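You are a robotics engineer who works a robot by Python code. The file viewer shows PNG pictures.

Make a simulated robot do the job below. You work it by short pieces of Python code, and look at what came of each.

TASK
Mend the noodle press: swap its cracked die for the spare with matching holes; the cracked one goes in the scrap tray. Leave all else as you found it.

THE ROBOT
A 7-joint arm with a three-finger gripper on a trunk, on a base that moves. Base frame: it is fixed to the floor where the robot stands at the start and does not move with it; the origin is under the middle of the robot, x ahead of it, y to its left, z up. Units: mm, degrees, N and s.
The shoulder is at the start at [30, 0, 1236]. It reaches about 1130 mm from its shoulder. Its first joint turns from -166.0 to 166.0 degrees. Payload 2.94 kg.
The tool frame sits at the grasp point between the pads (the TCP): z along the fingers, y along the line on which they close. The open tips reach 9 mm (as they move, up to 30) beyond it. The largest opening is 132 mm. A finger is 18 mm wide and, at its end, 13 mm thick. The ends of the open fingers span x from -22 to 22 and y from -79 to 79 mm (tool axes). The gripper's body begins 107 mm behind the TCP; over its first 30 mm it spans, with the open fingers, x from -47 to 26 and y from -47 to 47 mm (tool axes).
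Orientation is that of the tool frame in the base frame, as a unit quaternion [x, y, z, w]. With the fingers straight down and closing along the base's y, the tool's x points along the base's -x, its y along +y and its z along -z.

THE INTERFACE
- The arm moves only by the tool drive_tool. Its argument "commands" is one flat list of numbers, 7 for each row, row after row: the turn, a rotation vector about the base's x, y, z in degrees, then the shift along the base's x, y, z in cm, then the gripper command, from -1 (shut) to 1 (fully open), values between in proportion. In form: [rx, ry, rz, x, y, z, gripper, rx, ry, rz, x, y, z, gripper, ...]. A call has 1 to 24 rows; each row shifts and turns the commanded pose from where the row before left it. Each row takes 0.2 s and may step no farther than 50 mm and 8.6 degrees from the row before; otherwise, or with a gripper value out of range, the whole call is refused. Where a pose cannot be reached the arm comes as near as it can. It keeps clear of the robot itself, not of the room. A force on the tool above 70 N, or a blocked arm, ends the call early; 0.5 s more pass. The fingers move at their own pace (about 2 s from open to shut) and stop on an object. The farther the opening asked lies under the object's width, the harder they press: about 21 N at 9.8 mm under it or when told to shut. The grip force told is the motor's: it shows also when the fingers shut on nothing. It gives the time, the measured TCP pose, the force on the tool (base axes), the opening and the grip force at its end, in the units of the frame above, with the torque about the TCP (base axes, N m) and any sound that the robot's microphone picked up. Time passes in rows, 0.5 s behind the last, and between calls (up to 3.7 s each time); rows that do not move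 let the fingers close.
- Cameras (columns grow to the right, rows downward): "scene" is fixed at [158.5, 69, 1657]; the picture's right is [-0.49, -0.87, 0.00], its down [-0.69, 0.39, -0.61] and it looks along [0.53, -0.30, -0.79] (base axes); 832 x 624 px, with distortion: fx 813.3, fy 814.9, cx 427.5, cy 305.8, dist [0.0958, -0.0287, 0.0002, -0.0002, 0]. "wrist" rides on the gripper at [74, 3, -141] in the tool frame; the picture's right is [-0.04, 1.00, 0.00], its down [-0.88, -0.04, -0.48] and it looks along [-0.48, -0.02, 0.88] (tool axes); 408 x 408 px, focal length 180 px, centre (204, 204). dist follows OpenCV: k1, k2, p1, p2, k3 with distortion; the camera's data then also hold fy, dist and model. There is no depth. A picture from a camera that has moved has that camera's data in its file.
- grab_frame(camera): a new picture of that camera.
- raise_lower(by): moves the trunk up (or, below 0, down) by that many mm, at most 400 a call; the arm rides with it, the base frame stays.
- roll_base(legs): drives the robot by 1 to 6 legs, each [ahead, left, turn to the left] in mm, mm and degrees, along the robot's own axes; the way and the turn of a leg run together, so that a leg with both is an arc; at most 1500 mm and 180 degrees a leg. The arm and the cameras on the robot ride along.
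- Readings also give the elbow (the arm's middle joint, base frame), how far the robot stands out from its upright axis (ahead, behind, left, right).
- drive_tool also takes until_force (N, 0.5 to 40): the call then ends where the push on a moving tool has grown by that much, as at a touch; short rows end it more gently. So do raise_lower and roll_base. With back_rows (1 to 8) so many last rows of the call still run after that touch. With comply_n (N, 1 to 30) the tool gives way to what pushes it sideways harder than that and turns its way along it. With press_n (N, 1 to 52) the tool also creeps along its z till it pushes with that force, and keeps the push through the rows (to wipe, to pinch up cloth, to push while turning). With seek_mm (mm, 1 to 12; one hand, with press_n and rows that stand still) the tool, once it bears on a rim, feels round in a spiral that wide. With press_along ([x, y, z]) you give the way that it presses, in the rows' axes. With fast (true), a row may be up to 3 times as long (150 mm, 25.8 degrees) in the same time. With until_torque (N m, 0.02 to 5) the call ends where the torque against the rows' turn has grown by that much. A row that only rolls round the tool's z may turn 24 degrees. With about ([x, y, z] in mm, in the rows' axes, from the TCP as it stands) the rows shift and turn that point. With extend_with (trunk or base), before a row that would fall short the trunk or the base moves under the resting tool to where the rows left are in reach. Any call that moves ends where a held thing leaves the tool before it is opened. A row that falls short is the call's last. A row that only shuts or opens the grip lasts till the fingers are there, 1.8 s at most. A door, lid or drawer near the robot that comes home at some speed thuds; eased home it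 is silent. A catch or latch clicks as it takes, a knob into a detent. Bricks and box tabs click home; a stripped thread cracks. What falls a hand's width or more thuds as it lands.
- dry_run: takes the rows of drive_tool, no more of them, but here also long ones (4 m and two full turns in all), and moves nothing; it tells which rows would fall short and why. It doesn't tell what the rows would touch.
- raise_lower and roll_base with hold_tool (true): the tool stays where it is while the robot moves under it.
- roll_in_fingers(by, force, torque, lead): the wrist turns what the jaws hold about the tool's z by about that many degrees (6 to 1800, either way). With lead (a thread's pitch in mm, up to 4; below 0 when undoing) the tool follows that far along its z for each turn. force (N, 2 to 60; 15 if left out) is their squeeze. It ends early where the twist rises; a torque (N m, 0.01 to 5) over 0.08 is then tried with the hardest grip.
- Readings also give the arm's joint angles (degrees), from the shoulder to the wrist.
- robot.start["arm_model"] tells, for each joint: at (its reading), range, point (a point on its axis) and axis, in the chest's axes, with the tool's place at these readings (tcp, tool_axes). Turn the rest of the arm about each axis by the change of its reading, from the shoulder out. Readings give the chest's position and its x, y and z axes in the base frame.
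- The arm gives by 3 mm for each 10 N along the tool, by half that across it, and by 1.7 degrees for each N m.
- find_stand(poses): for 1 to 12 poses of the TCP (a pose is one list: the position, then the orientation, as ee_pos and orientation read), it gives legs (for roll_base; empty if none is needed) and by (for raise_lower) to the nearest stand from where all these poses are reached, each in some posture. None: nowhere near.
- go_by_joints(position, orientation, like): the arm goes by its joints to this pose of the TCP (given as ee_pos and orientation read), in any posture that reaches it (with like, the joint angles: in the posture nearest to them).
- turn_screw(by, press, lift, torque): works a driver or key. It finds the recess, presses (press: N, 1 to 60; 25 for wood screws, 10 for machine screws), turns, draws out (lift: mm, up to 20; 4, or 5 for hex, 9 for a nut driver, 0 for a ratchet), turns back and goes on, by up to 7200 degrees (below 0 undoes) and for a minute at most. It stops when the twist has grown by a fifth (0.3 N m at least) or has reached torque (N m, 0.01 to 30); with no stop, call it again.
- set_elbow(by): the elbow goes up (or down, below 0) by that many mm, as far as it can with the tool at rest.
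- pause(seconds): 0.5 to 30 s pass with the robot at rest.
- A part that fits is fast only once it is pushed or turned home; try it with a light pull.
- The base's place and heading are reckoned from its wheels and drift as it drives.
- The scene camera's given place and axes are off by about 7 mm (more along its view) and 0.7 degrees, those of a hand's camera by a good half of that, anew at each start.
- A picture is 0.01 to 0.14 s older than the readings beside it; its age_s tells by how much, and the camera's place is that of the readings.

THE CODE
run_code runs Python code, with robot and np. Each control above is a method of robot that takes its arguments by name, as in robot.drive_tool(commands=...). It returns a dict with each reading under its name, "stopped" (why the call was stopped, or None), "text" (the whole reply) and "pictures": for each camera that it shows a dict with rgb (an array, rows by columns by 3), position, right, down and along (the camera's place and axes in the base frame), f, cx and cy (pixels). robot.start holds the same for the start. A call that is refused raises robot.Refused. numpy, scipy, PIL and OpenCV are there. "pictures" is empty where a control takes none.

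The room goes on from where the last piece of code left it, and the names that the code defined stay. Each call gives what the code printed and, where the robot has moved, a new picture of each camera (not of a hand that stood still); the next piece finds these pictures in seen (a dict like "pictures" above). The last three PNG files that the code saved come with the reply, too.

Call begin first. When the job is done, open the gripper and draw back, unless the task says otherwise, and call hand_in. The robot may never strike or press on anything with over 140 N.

Request:
begin()

```text
The code runs in /workdir/runs/start0.
clock: 0.0
ee_pos: [356.7, -348.6, 1115.6]
orientation: [-0.001, 1.0, 0.002, 0.0]
contact_force: [0.7, 0.2, -0.2]
ft_torque: [0.04, -0.01, -0.03]
opening: 132.0
grasp_force: 0.1
joint angles: [47.0, 1.4, 26.0, 105.9, 0.1, 46.5, -47.1]
elbow: [126.9, -106.9, 1637.9]
trunk travel left (down, up): [-300.0, 240.0]
robot x, y, heading: [2.2, -0.4, -0.1]
stands out: [423.0, 270.0, 270.0, 437.0]
chest position: [2.8, -3.0, 1235.1]
chest axes: [[1.0, 0.0, -0.0027], [0.0, 1.0, 0.0014], [0.0027, -0.0014, 1.0]]
at 0 s; pictures: scene, wrist
```

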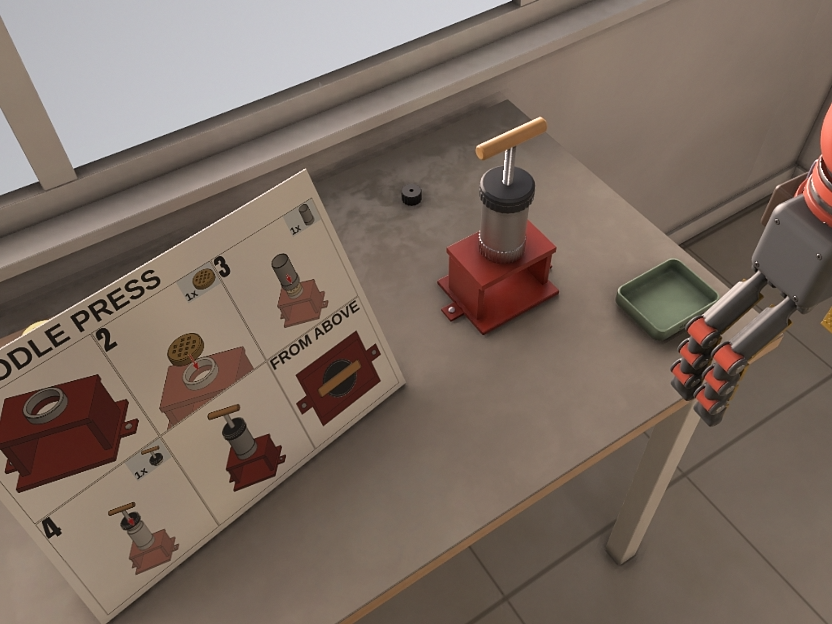

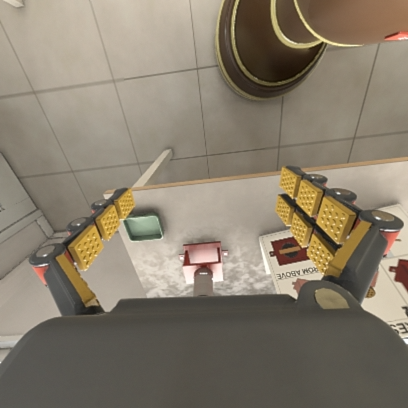

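```python
from PIL import Image
import json
s=robot.start
print({k:v for k,v in s.items() if k not in ('pictures','text')})
for c,p in s['pictures'].items():
    print(c,{k:v for k,v in p.items() if k!='rgb'})
im=Image.fromarray(s['pictures']['scene']['rgb'])
im.crop((0,160,420,624)).resize((1260,1392),Image.LANCZOS).save('a.png')
im.crop((380,90,740,360)).resize((1440,1080),Image.LANCZOS).save('b.png')
```

```text
{'stopped': None, 'clock': 0.0, 'ee_pos': [356.7, -348.6, 1115.6], 'orientation': [-0.001, 1.0, 0.002, 0.0], 'contact_force': [0.7, 0.2, -0.2], 'ft_torque': [0.04, -0.01, -0.03], 'opening': 132.0, 'grasp_force': 0.1, 'joint angles': [47.0, 1.4, 26.0, 105.9, 0.1, 46.5, -47.1], 'elbow': [126.9, -106.9, 1637.9], 'trunk travel left (down, up)': [-300.0, 240.0], 'robot x, y, heading': [2.2, -0.4, -0.1], 'stands out': [423.0, 270.0, 270.0, 437.0], 'chest position': [2.8, -3.0, 1235.1], 'chest axes': [[1.0, 0.0, -0.0027], [0.0, 1.0, 0.0014], [0.0027, -0.0014, 1.0]], 'arm_model': {'at': [47.02, 1.43, 26.03, 105.91, 0.07, 46.54, -47.07], 'range': [[-164.0, 164.0], [-84.0, 118.0], [-26.0, 95.0], [2.0, 147.0], [-164.0, 164.0], [-115.0, 115.0], [-172.0, 172.0]], 'point': [[27.1, 1.5, -176.9], [26.7, 1.8, 1.1], [29.9, -2.0, 224.7], [124.8, -104.2, 404.3], [209.9, -195.4, 344.2], [349.5, -345.0, 152.0], [349.8, -345.1, 82.0]], 'axis': [[0.0027, -0.0014, -1.0], [0.7316, 0.6817, 0.001], [0.7316, 0.6817, 0.001], [0.7316, 0.6817, 0.001], [0.4974, -0.5328, -0.6846], [0.7321, 0.6812, 0.0018], [0.0043, -0.002, -1.0]], 'slides': [False, False, False, False, False, False, False], 'tcp': [350.7, -345.5, -116.0], 'tool_axes': [[-1.0, -0.0001, -0.0043], [-0.0001, 1.0, -0.002], [0.0043, -0.002, -1.0]]}}
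scene {'position': array([ 158.5,   69. , 1657. ]), 'right': array([-0.4925, -0.8703,  0.    ]), 'down': array([-0.6882,  0.3894, -0.6122]), 'along': array([ 0.5328, -0.3015, -0.7907]), 'f': 813.3, 'cx': 427.5, 'cy': 305.8, 'fy': 814.9, 'dist': array([ 0.0958, -0.0287,  0.0002, -0.0002,  0.    ]), 'model': 'radial', 'age_s': 0.094}
wrist {'position': array([ 284.8, -346.4, 1255.2]), 'right': array([0.0435, 0.9991, 0.0011]), 'down': array([ 0.8787, -0.0388,  0.4758]), 'along': array([ 0.4754, -0.0197, -0.8795]), 'f': 180.3, 'cx': 204.0, 'cy': 204.0, 'age_s': 0.039}
at 0 s; pictures: a.png, b.png
```

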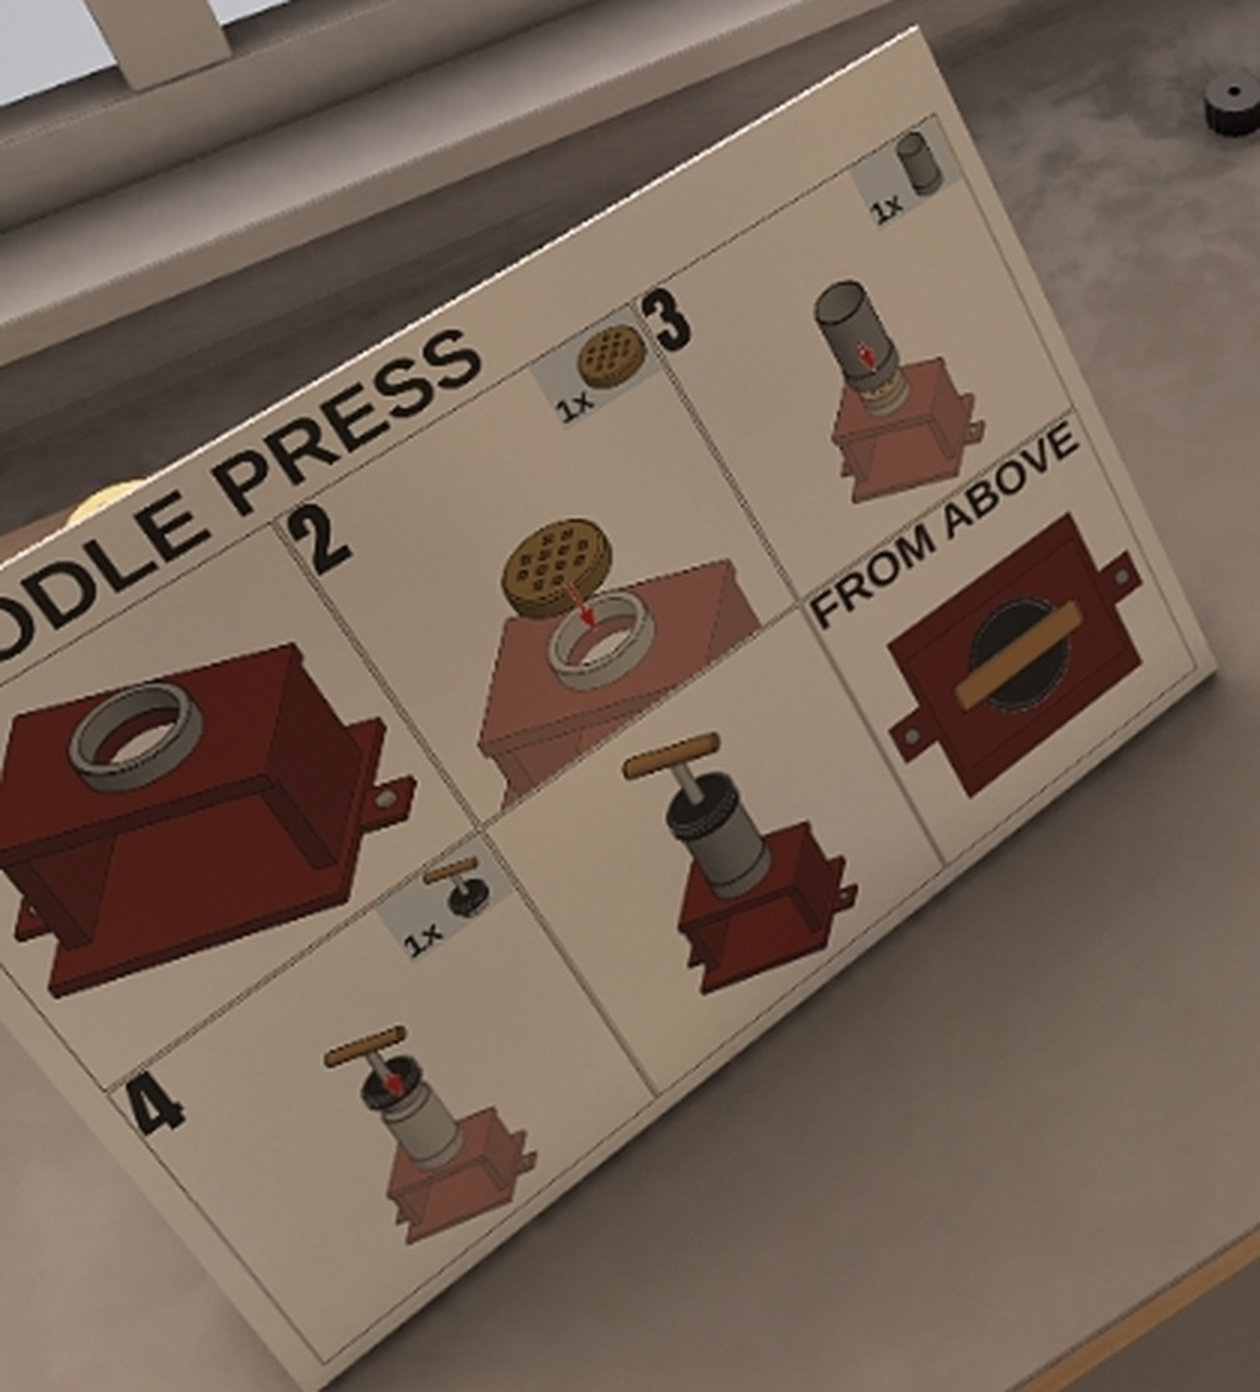

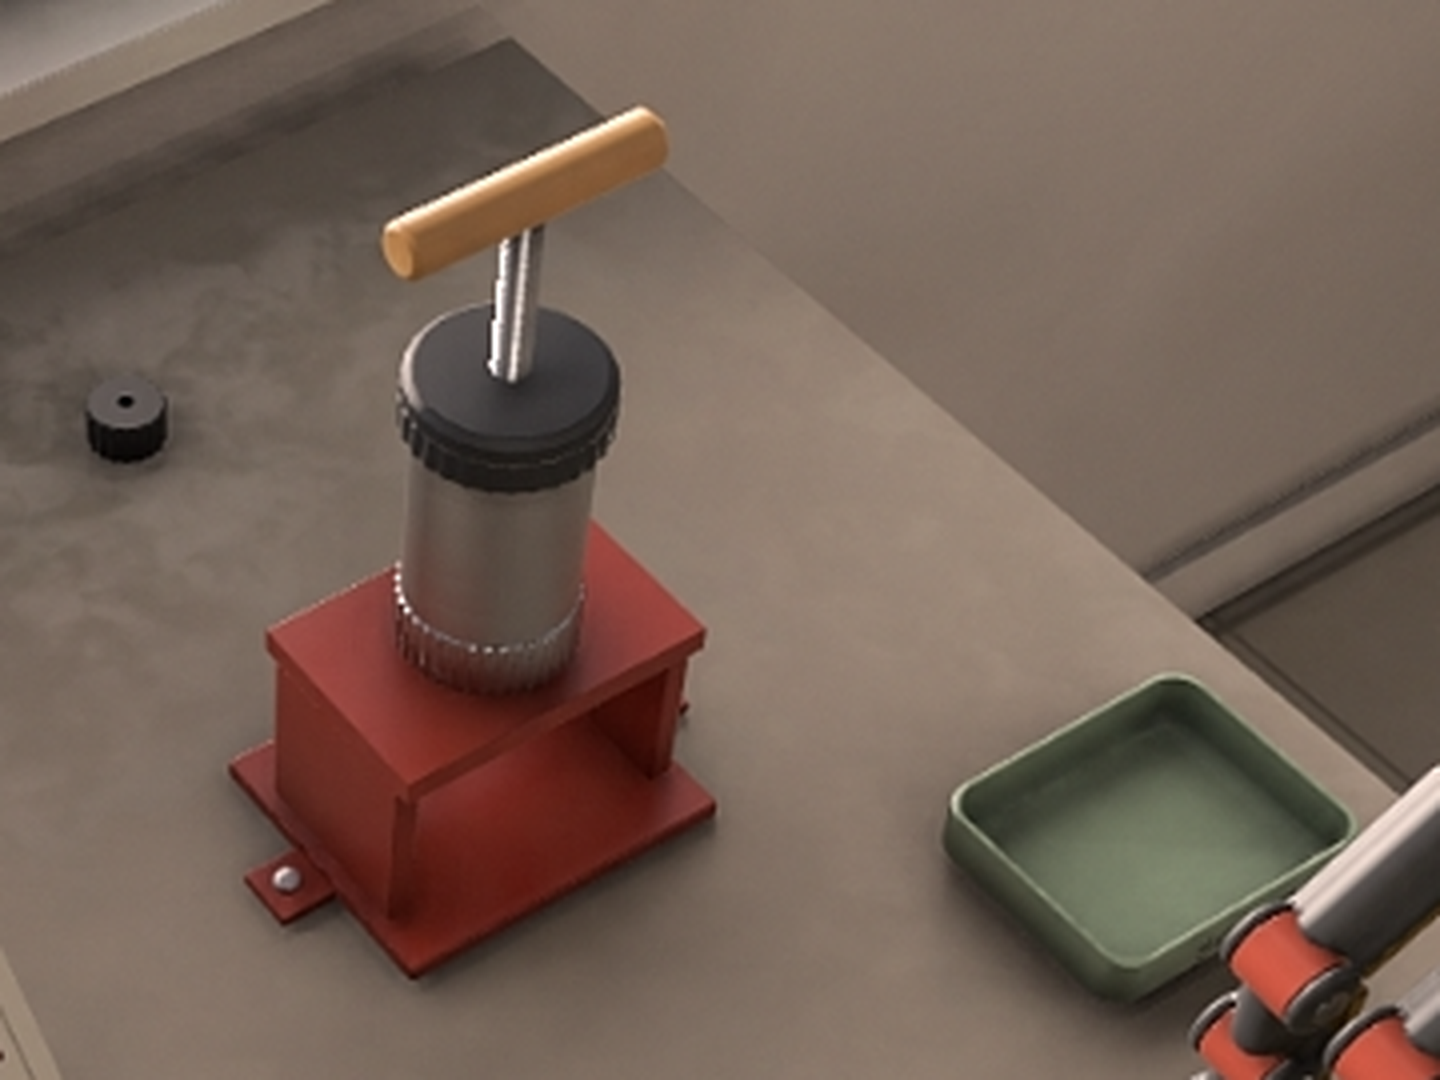

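```python
import cv2
from scipy.spatial.transform import Rotation as R
def ray(p,u,v):
    if 'dist' in p and p.get('dist') is not None:
        K=np.array([[p['f'],0,p['cx']],[0,p.get('fy',p['f']),p['cy']],[0,0,1]])
        x,y=cv2.undistortPoints(np.array([[[u,v]]],float),K,np.array(p['dist'],float))[0,0]
    else:
        x,y=(u-p['cx'])/p['f'],(v-p['cy'])/p['f']
    d=np.array(p['right'])*x+np.array(p['down'])*y+np.array(p['along'])
    return np.array(p['position'],float),d/np.linalg.norm(d)
def onz(p,u,v,z):
    o,d=ray(p,u,v); return o+d*(z-o[2])/d[2]
def tri(*obs):
    A=np.zeros((3,3));b=np.zeros(3);rs=[]
    for p,u,v in obs:
        o,d=ray(p,u,v);M=np.eye(3)-np.outer(d,d);A+=M;b+=M@o;rs.append((o,M))
    X=np.linalg.solve(A,b)
    return X.round(1),[round(float(np.linalg.norm(M@(X-o))),1) for o,M in rs]
def proj(p,X):
    X=np.atleast_2d(np.array(X,float))-np.array(p['position'])
    c=np.stack([X@np.array(p['right']),X@np.array(p['down']),X@np.array(p['along'])],1)
    x=c[:,0]/c[:,2];y=c[:,1]/c[:,2]
    if p.get('dist') is not None:
        k1,k2,p1,p2,k3=p['dist'];r2=x*x+y*y;g=1+k1*r2+k2*r2**2+k3*r2**3
        x,y=x*g+2*p1*x*y+p2*(r2+2*x*x),y*g+p1*(r2+2*y*y)+2*p2*x*y
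    return np.stack([x*p['f']+p['cx'],y*p.get('fy',p['f'])+p['cy']],1)
def crop(p,box,sc,name,grid=0):
    from PIL import ImageDraw
    im=Image.fromarray(p['rgb']).crop(box)
    im=im.resize((int(im.width*sc),int(im.height*sc)),Image.BICUBIC)
    if grid:
        d=ImageDraw.Draw(im)
        for u in range((box[0]//grid+1)*grid,box[2],grid):
            x=(u-box[0]+.5)*sc; d.line([(x,0),(x,10)],fill=(0,255,255)); d.text((x+2,10),str(u),fill=(0,255,255))
        for v in range((box[1]//grid+1)*grid,box[3],grid):
            y=(v-box[1]+.5)*sc; d.line([(0,y),(10,y)],fill=(0,255,255)); d.text((12,y-4),str(v),fill=(0,255,255))
    im.save(name)
S0=s['pictures']['scene'];W0=s['pictures']['wrist']
crop(W0,(100,160,300,310),7,'a.png',10)
print(tri((S0,484,334),(W0,221,241)))
print(tri((S0,559,292),(W0,183,244)))
print(tri((S0,451,310),(W0,226,253)))
```

```text
(array([ 669.8, -305.4,  791.9]), [5.0, 5.0])
(array([ 677.2, -430.6,  793.2]), [3.9, 3.9])
(array([ 725.4, -288.2,  790.3]), [4.3, 4.3])
at 0 s; pictures: a.png
```

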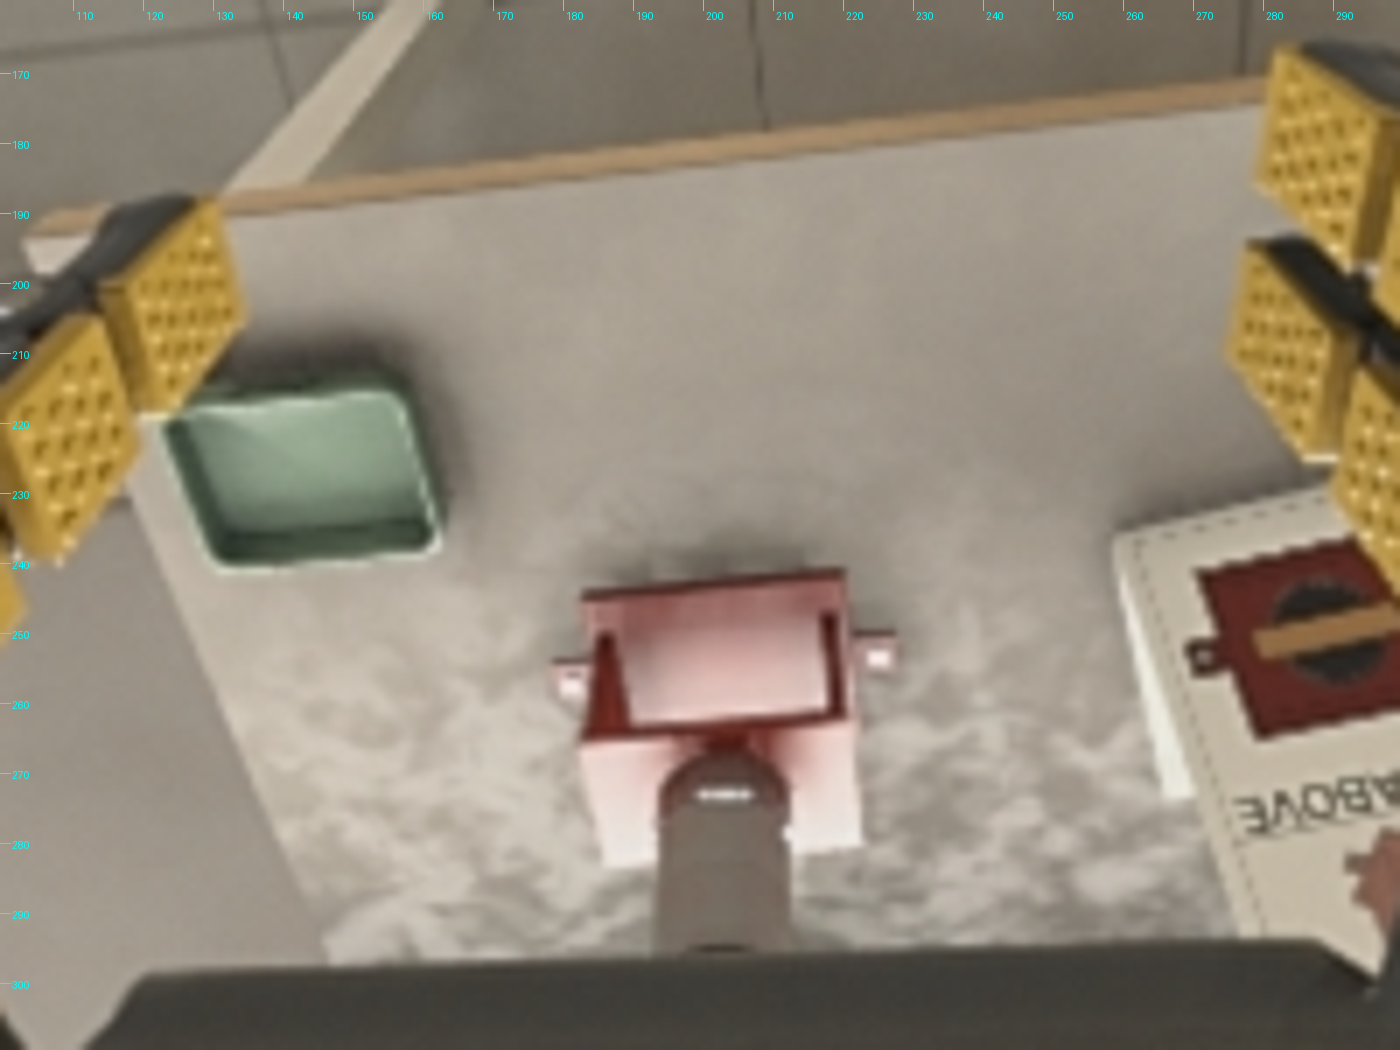

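```python
ZT=785
for n,(u,v) in dict(cardBR=(406,385),cardBL=(106,622),knob=(411,199),tray=(668,305),tabcorner=(507,100),edge1=(345,622),edge2=(690,402),tabback=(330,180),tabback2=(0,310)).items():
    print(n,onz(S0,u,v,ZT).round())
c=(np.array([669.8,-305.4])+np.array([677.2,-430.6]))/2
print(c)
for z in (790,850,870,900,950,1000,1050,1100):
    print(z,proj(S0,[725,-365,z]).round(),onz(S0,511,138,z).round(),onz(S0,507,183,z).round(),onz(S0,305,169,z).round())
```

```text
cardBR [ 650. -178.  785.]
cardBL [553. 223. 785.]
knob [ 935. -342.  785.]
tray [ 588. -546.  785.]
tabcorner [1059. -593.  785.]
edge1 [430.  13. 785.]
edge2 [ 457. -471.  785.]
tabback [1032. -253.  785.]
tabback2 [1018.  231.  785.]
[ 673.5 -368. ]
790 [[499. 285.]] [ 971. -544.  790.] [ 888. -483.  790.] [1067. -228.  790.]
850 [[503. 256.]] [ 915. -501.  850.] [ 838. -445.  850.] [1004. -208.  850.]
870 [[504. 246.]] [ 896. -487.  870.] [ 821. -432.  870.] [ 983. -201.  870.]
900 [[505. 230.]] [ 868. -466.  900.] [ 796. -413.  900.] [ 952. -191.  900.]
950 [[509. 202.]] [ 821. -431.  950.] [ 754. -381.  950.] [ 900. -173.  950.]
1000 [[512. 171.]] [ 774. -395. 1000.] [ 712. -349. 1000.] [ 847. -156. 1000.]
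1050 [[516. 138.]] [ 727. -360. 1050.] [ 669. -317. 1050.] [ 795. -139. 1050.]
1100 [[520. 101.]] [ 681. -325. 1100.] [ 627. -286. 1100.] [ 742. -122. 1100.]
at 0 s; pictures: none, as the robot has not moved
```

```python
R0=R.from_matrix(np.diag([-1.,1,-1]))
last=dict(s); G=[1.0]
def ori(yaw=0,pitch=0):
    # pitch>0: fingers lean toward +x (before yaw)
    return R.from_euler('z',yaw,degrees=True)*R.from_euler('y',-pitch,degrees=True)*R0
def show(r,extra=''):
    global last
    last=r
    q=R.from_quat(r['orientation']); m=q.as_matrix()
    print('pos',r['ee_pos'],'z',m[:,2].round(3),'yaw',round(np.degrees(np.arctan2(-m[0,1],m[1,1])),1),'F',r['contact_force'],'T',r['ft_torque'],'open',r['opening'],'gf',r['grasp_force'],'stop',r['stopped'],extra)
    for l in r['text'].split('\n'):
        k=l.split(':')[0]
        if k not in ('clock','ee_pos','orientation','contact_force','ft_torque','opening','grasp_force','joint angles','elbow','trunk travel left (down, up)','robot x, y, heading','stands out','chest position','chest axes'): print('   |',l)
    return r
def rows_to(pos=None,rot=None,g=None,step=40,astep=7,frm=None):
    p0=np.array(last['ee_pos']) if frm is None else np.array(frm[0]); r0=R.from_quat(last['orientation']) if frm is None else frm[1]
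    d=np.zeros(3) if pos is None else np.array(pos,float)-p0
    rv=np.zeros(3) if rot is None else (rot*r0.inv()).as_rotvec(degrees=True)
    n=int(max(1,np.ceil(np.linalg.norm(d)/step),np.ceil(np.linalg.norm(rv)/astep)))
    g=G[0] if g is None else g
    return [list(rv/n)+list(d/n/10)+[g] for _ in range(n)]
def run(rows,quiet=False,**kw):
    global last
    for i in range(0,len(rows),24):
        r=robot.drive_tool(commands=[float(x) for row in rows[i:i+24] for x in row],**kw)
        G[0]=rows[min(i+23,len(rows)-1)][6]
        last=r
        if r['stopped']: break
    return r if quiet else show(r)
def goto(pos=None,rot=None,g=None,step=40,astep=7,quiet=False,**kw):
    return run(rows_to(pos,rot,g,step,astep),quiet,**kw)
def rel(d,g=None,step=40,**kw):
    return goto(np.array(last['ee_pos'])+np.array(d),None,g,step,**kw)
def dry(pos,rot):
    rows=rows_to(pos,rot,step=100,astep=20)
    r=robot.dry_run(commands=[float(x) for row in rows for x in row]); print(r['text'])
dry([700,-100,1250],ori(0,10))
dry([820,100,1250],ori(0,10))
dry([725,-365,1150],ori(0,0))
```

```text
every row is in reach
every row is in reach
every row is in reach
at 0 s; pictures: scene, wrist
```

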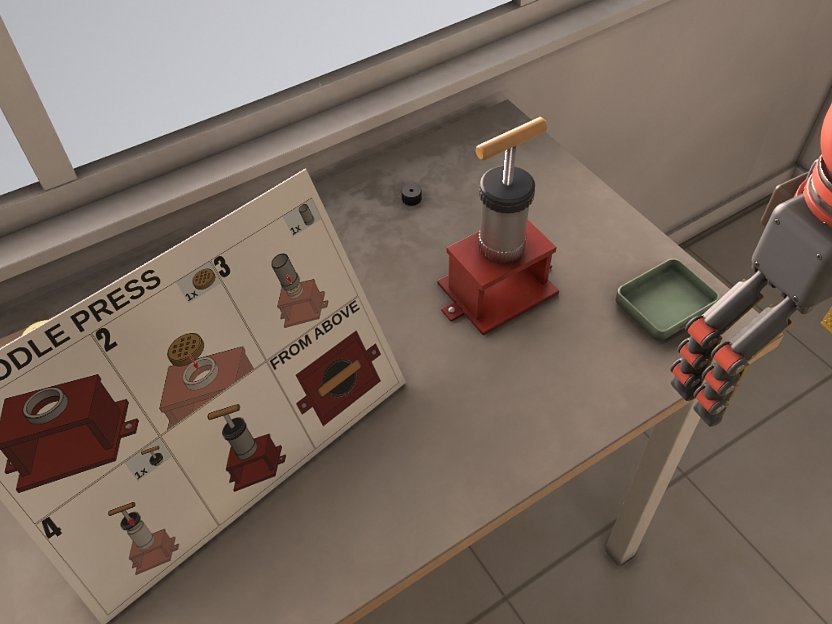

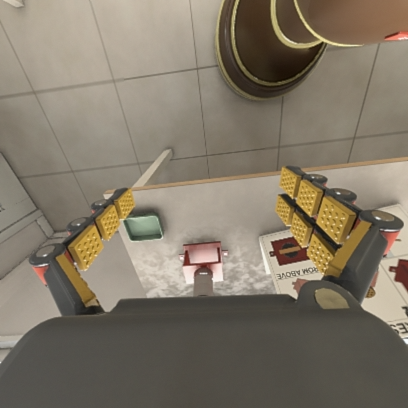

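```python
goto([400,-300,1250],ori(0,0))
r=goto([800,120,1250],ori(0,0))
print(r['elbow'],r['joint angles'])
W1=r['pictures']['wrist'];S1=r['pictures']['scene']
crop(W1,(0,0,408,408),3,'a.png',20)
```

```text
pos [396.3, -298.5, 1251.4] z [-0.002 -0.002 -1.   ] yaw -0.1 F [-0.3, -0.3, -0.5] T [0.03, -0.01, -0.01] open 132.0 gf 0.2 stop None 
   | joints allow a turn about the tool's z of: [210.0, -130.0]
pos [804.3, 122.7, 1248.6] z [-0.006 -0.01  -1.   ] yaw 0.0 F [0.4, -0.5, 0.0] T [0.0, 0.03, 0.01] open 132.0 gf 0.1 stop None 
   | joints allow a turn about the tool's z of: [160.0, -180.0]
[383.8, 55.3, 1503.9] [-9.0, 46.5, 2.6, 43.9, -0.4, 87.0, 9.1]
Traceback (most recent call last):
  File "code5", line 5, in <module>
    W1=r['pictures']['wrist'];S1=r['pictures']['scene']
       ~~~~~~~~~~~~~^^^^^^^^^
KeyError: 'wrist'
at 5 s; pictures: scene, wrist
```

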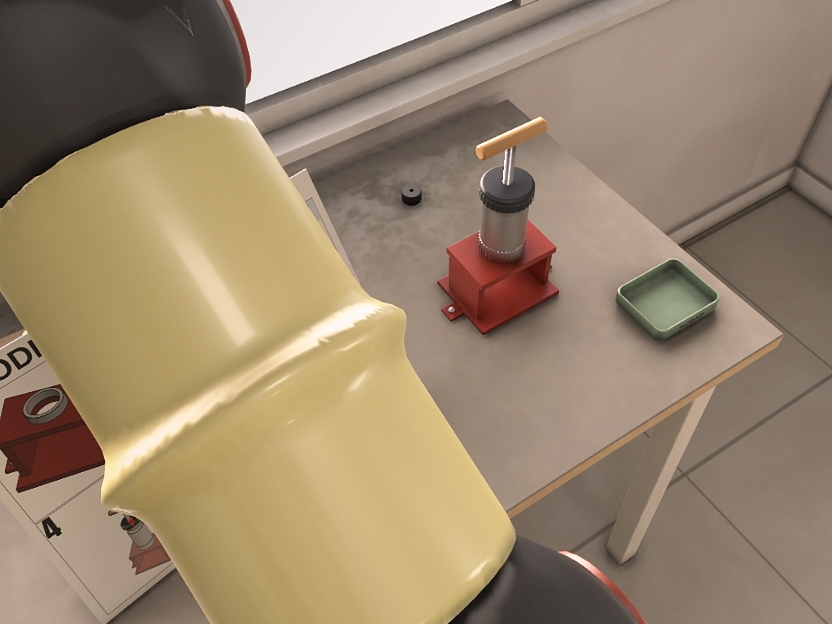

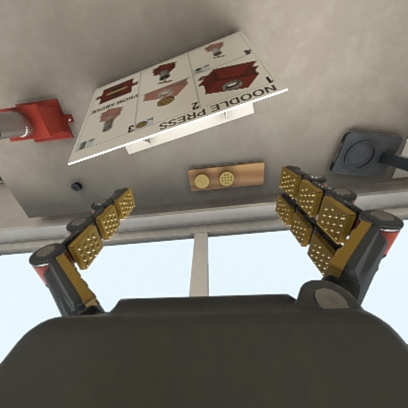

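```python
W1=seen['wrist'];S1=seen['scene']
print({k:v for k,v in W1.items() if k!='rgb'})
crop(W1,(60,20,300,210),6,'a.png',10)
for n,(u,v) in dict(d1=(202,181),d2=(226,179),b1=(188,169),b2=(264,163),b3=(264,184),b4=(190,191),knob=(77,186),c1=(96,88),c2=(241,31),st1=(128,153),st2=(253,113)).items():
    print(n,onz(W1,u,v,ZT).round(),onz(W1,u,v,ZT+20).round())
print(tri((S0,305,169),(W1,68,163)))
print(tri((S0,411,190),(W1,76,187)))
print(tri((S0,406,385),(W1,96,88)))
print(tri((S0,106,622),(W1,241,31)))
print(onz(W1,288,89,1040))
crop(S1,(590,240,740,360),8,'b.png',10)
```

```text
{'position': array([ 731.6,  126.5, 1389.8]), 'right': array([ 0.0444,  0.999 , -0.0082]), 'down': array([ 0.8816, -0.0353,  0.4706]), 'along': array([ 0.4698, -0.0282, -0.8823]), 'f': 180.3, 'cx': 204.0, 'cy': 204.0, 'age_s': 0.032}
d1 [961. 104. 785.] [953. 105. 805.]
d2 [957. 189. 785.] [949. 187. 805.]
b1 [915.  58. 785.] [909.  60. 805.]
b2 [905. 317. 785.] [899. 311. 805.]
b3 [981. 325. 785.] [973. 319. 805.]
b4 [998.  58. 785.] [989.  61. 805.]
knob [ 961. -350.  785.] [ 954. -335.  805.]
c1 [ 668. -183.  785.] [ 670. -173.  805.]
c2 [565. 222. 785.] [571. 219. 805.]
st1 [ 852. -136.  785.] [ 848. -127.  805.]
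st2 [751. 267. 785.] [751. 263. 805.]
(array([ 814.6, -147.9, 1035.1]), [4.0, 4.0])
(array([ 967.1, -360.9,  772.5]), [4.0, 4.0])
(array([ 664.6, -188.8,  763.4]), [4.9, 4.9])
(array([560.6, 225.6, 767.7]), [0.9, 0.9])
[ 710.42184561  262.06389556 1040.        ]
at 5 s; pictures: a.png, b.png
```

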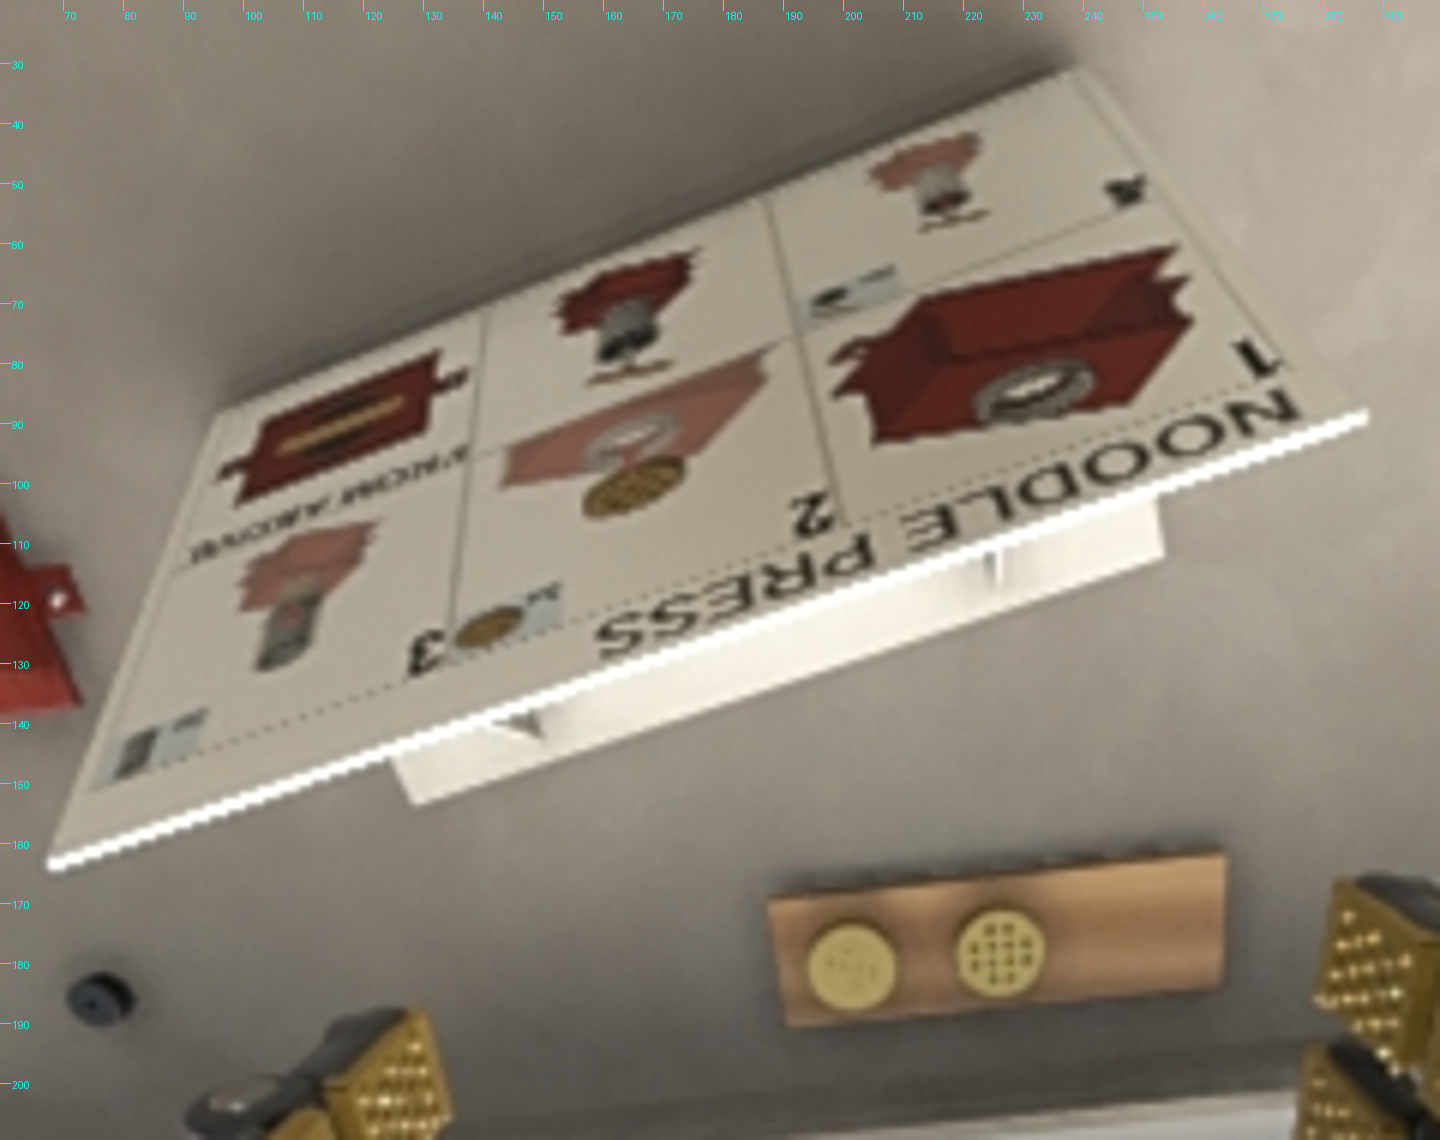

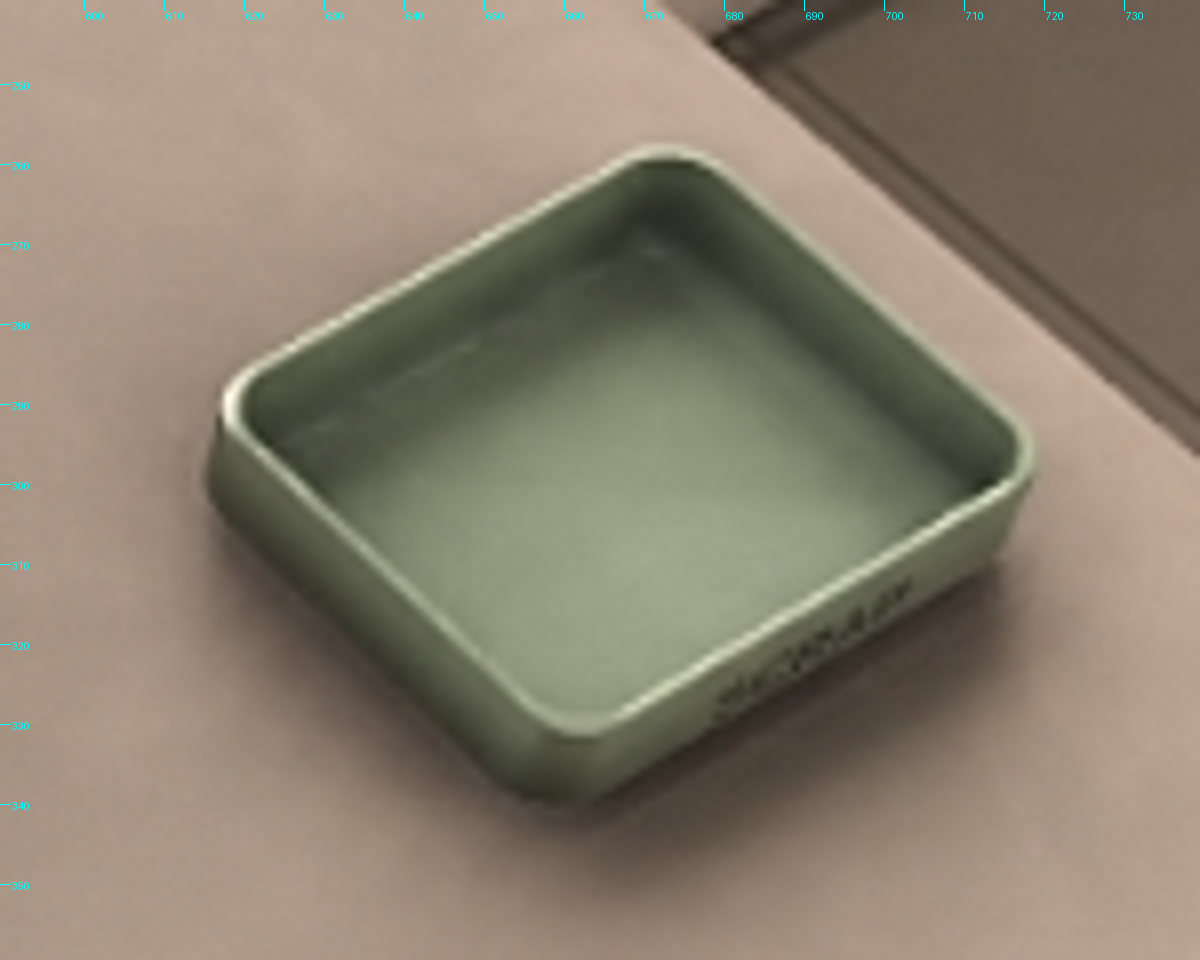

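```python
goto([480,-330,1250],ori(0,0))
r=robot.roll_base(legs=[[140,0,0]]); show(r); print(r['robot x, y, heading'],r['stands out'],r['chest position'])
```

```text
pos [478.1, -330.6, 1251.3] z [ 0.004  0.01  -1.   ] yaw 0.0 F [-0.9, 0.4, -0.2] T [0.02, -0.02, -0.02] open 132.0 gf 0.1 stop None 
   | joints allow a turn about the tool's z of: [210.0, -130.0]
pos [615.9, -331.4, 1251.9] z [ 0.004  0.008 -1.   ] yaw -0.1 F [-0.3, 0.1, 0.1] T [-0.06, 0.1, -0.02] open 132.0 gf 0.1 stop None 
[138.4, 1.7, -0.3] [539.0, 278.0, 270.0, 421.0] [146.3, -1.6, 1235.3]
at 10 s; pictures: scene, wrist
```

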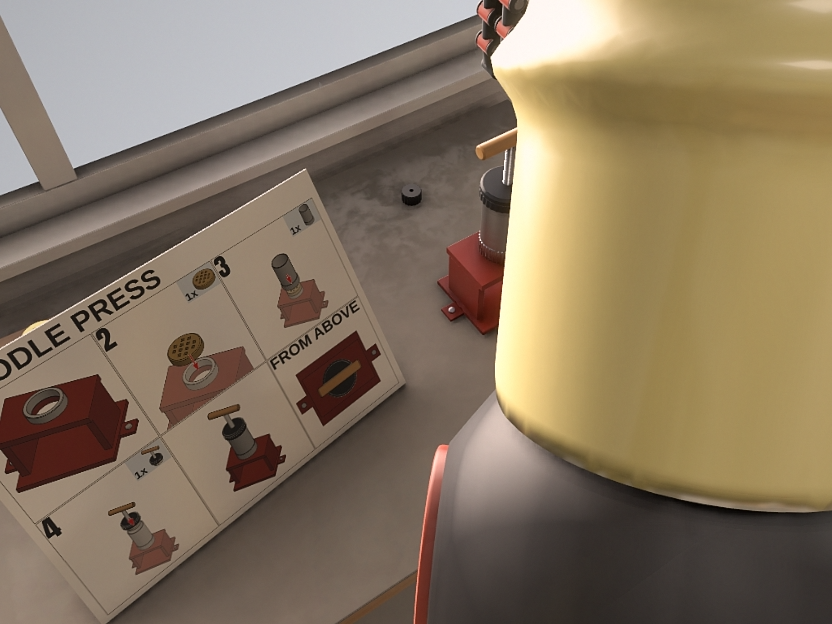

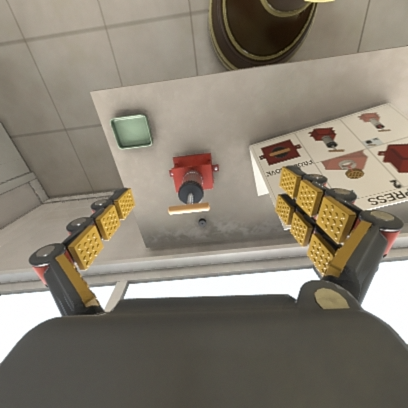

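```python
V={}
def snap(n):
    p=robot.grab_frame(camera='wrist')
    pic=p['pictures']['wrist']; pic['tcp']=np.array(last['ee_pos']); pic['q']=np.array(last['orientation']); V[n]=pic; return pic
snap('a0')
r=goto([640,-365,1110],ori(0,0)); print(r['elbow']); snap('a1')
goto([590,-365,1090],ori(0,0))
r=goto([610,-365,920],ori(0,20)); print(r['elbow']); snap('a2')
crop(V['a1'],(104,84,304,304),5,'a.png',10)
crop(V['a2'],(104,84,304,304),5,'b.png',10)
```

```text
pos [641.3, -367.4, 1108.3] z [ 0.004 -0.    -1.   ] yaw -0.1 F [-0.2, 0.1, 0.2] T [-0.05, -0.02, 0.02] open 132.0 gf 0.1 stop None 
   | joints allow a turn about the tool's z of: [210.0, -130.0]
[355.5, -147.7, 1596.6]
pos [587.5, -364.9, 1091.7] z [-0.008 -0.004 -1.   ] yaw 0.3 F [-0.5, 0.4, -0.2] T [-0.02, 0.01, 0.04] open 132.0 gf 0.0 stop None 
   | joints allow a turn about the tool's z of: [210.0, -130.0]
pos [610.7, -362.6, 918.5] z [ 0.347  0.004 -0.938] yaw -0.1 F [0.0, -0.5, 0.0] T [0.0, 0.03, 0.0] open 132.0 gf 0.1 stop None 
   | joints allow a turn about the tool's z of: [280.0, -100.0]
[355.5, -191.0, 1516.4]
at 16 s; pictures: scene, wrist, a.png, b.png
```

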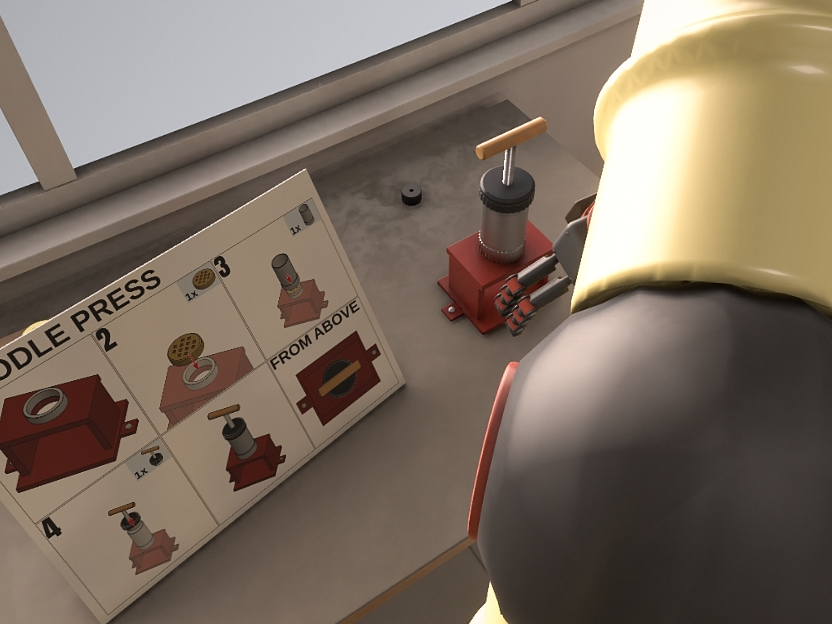

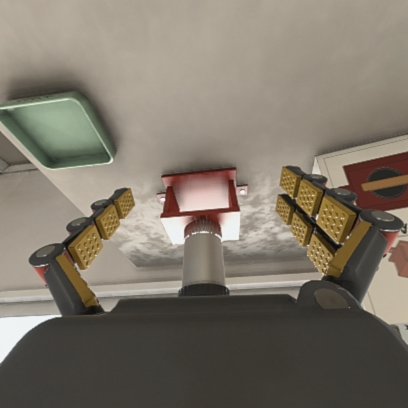

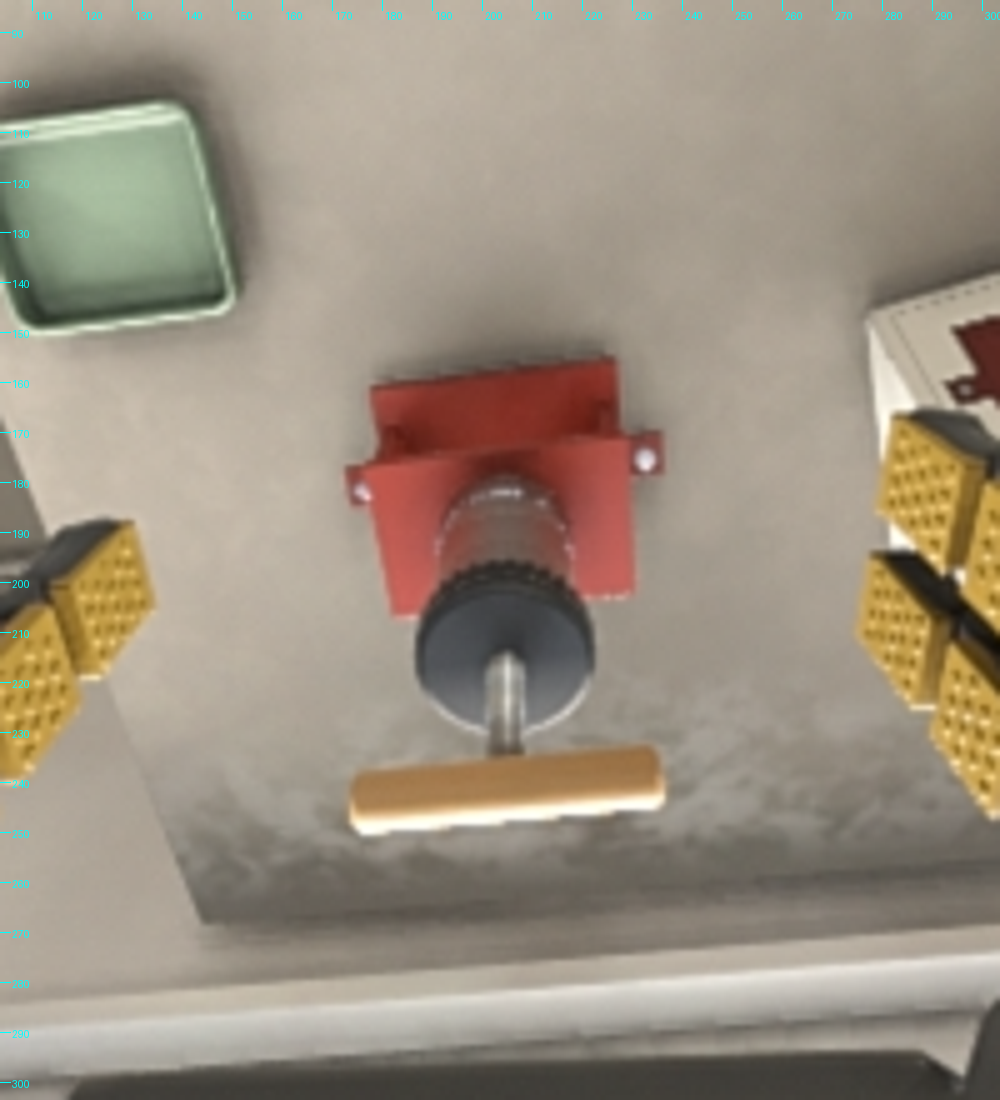

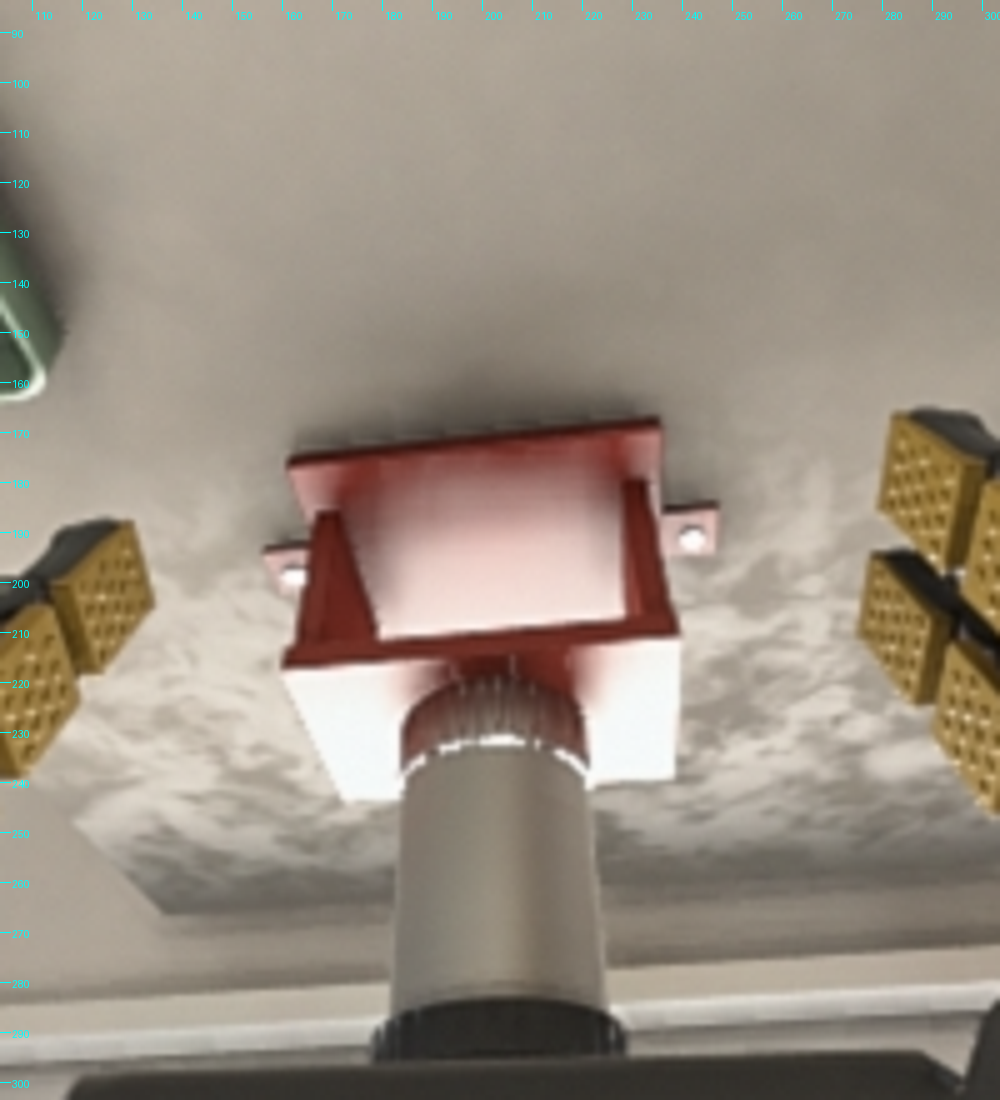

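```python
A1,A2=V['a1'],V['a2']
print('baseFL',tri((A1,226.5,155),(A2,235.5,168.5)), tri((A1,226.5,155),(A2,235.5,168.5),(S0,484,333)))
print('baseFR',tri((A1,177.5,161),(A2,161,176)), tri((A1,177.5,161),(A2,161,176),(S0,559,291)))
print('screwL',tri((A1,232.5,175.2),(A2,242,191)), tri((A1,232.5,175.2),(A2,242,191),(S0,451.3,309.3)))
print('screwR',tri((A1,176,181.5),(A2,162.3,198.3)))
print('topFL',tri((A1,229.5,171),(A2,239.5,211)),tri((A1,229.5,171),(A2,239.5,211),(S0,482.5,285.5)))
print('topFR',tri((A1,176.5,177),(A2,160,217.5)),tri((A1,176.5,177),(A2,160,217.5),(S0,556,247)))
print('topBL',tri((A1,230.5,202.3),(A2,238.3,239)),tri((A1,230.5,202.3),(A2,238.3,239),(S0,446.5,248)))
print('topBR',tri((A1,182,206.5),(A2,172,243.5)))
print('handle',tri((A1,205,241),(S0,511,138)))
print('captop',tri((A1,204.5,215.5),(S0,507,182)))
print('tablecorner',tri((A1,144,268),(A2,136,266),(S0,507.5,99.5)))
```

```text
baseFL (array([ 679.5, -312.6,  787.3]), [0.3, 0.3]) (array([ 680.6, -311.1,  778.1]), [1.1, 4.9, 5.9])
baseFR (array([ 689.6, -438.4,  785.8]), [0.5, 0.5]) (array([ 689.9, -439.3,  778.8]), [1.6, 4.3, 5.7])
screwL (array([ 735.3, -295.1,  784.3]), [0.1, 0.1]) (array([ 735.9, -293.7,  778.1]), [1.6, 4.0, 5.4])
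screwR (array([ 746.8, -449.2,  783.5]), [0.9, 0.9])
topFL (array([ 696.9, -314.6,  862.7]), [1.0, 1.0]) (array([ 695.9, -313.9,  859.4]), [2.0, 3.6, 5.1])
topFR (array([ 705.7, -432.8,  862. ]), [0.4, 0.4]) (array([ 703.8, -432.4,  859.7]), [2.6, 3.0, 5.4])
topBL (array([ 776. , -309.3,  862.6]), [0.1, 0.1]) (array([ 774.9, -308.1,  859. ]), [2.9, 3.8, 6.4])
topBR (array([ 782. , -428.1,  863.3]), [0.4, 0.4])
handle (array([ 744.5, -371.2, 1035.5]), [2.6, 2.6])
captop (array([ 743.9, -372. ,  965.8]), [1.7, 1.7])
tablecorner (array([1076.3, -607.4,  776.8]), [5.6, 1.5, 6.7])
at 16 s; pictures: none, as the robot has not moved
```

```python
fr=[robot.grab_frame(camera='scene')['pictures']['scene'] for i in range(6)]
Sa=dict(fr[0]); Sa['rgb']=np.clip(np.mean([f['rgb'].astype(float) for f in fr],0)*1.4,0,255).astype(np.uint8)
crop(Sa,(255,195,345,335),9,'a.png')
crop(Sa,(90,395,300,585),7,'b.png')
crop(Sa,(0,260,260,440),6,'c.png')
```

```text
at 16 s; pictures: a.png, b.png, c.png
```

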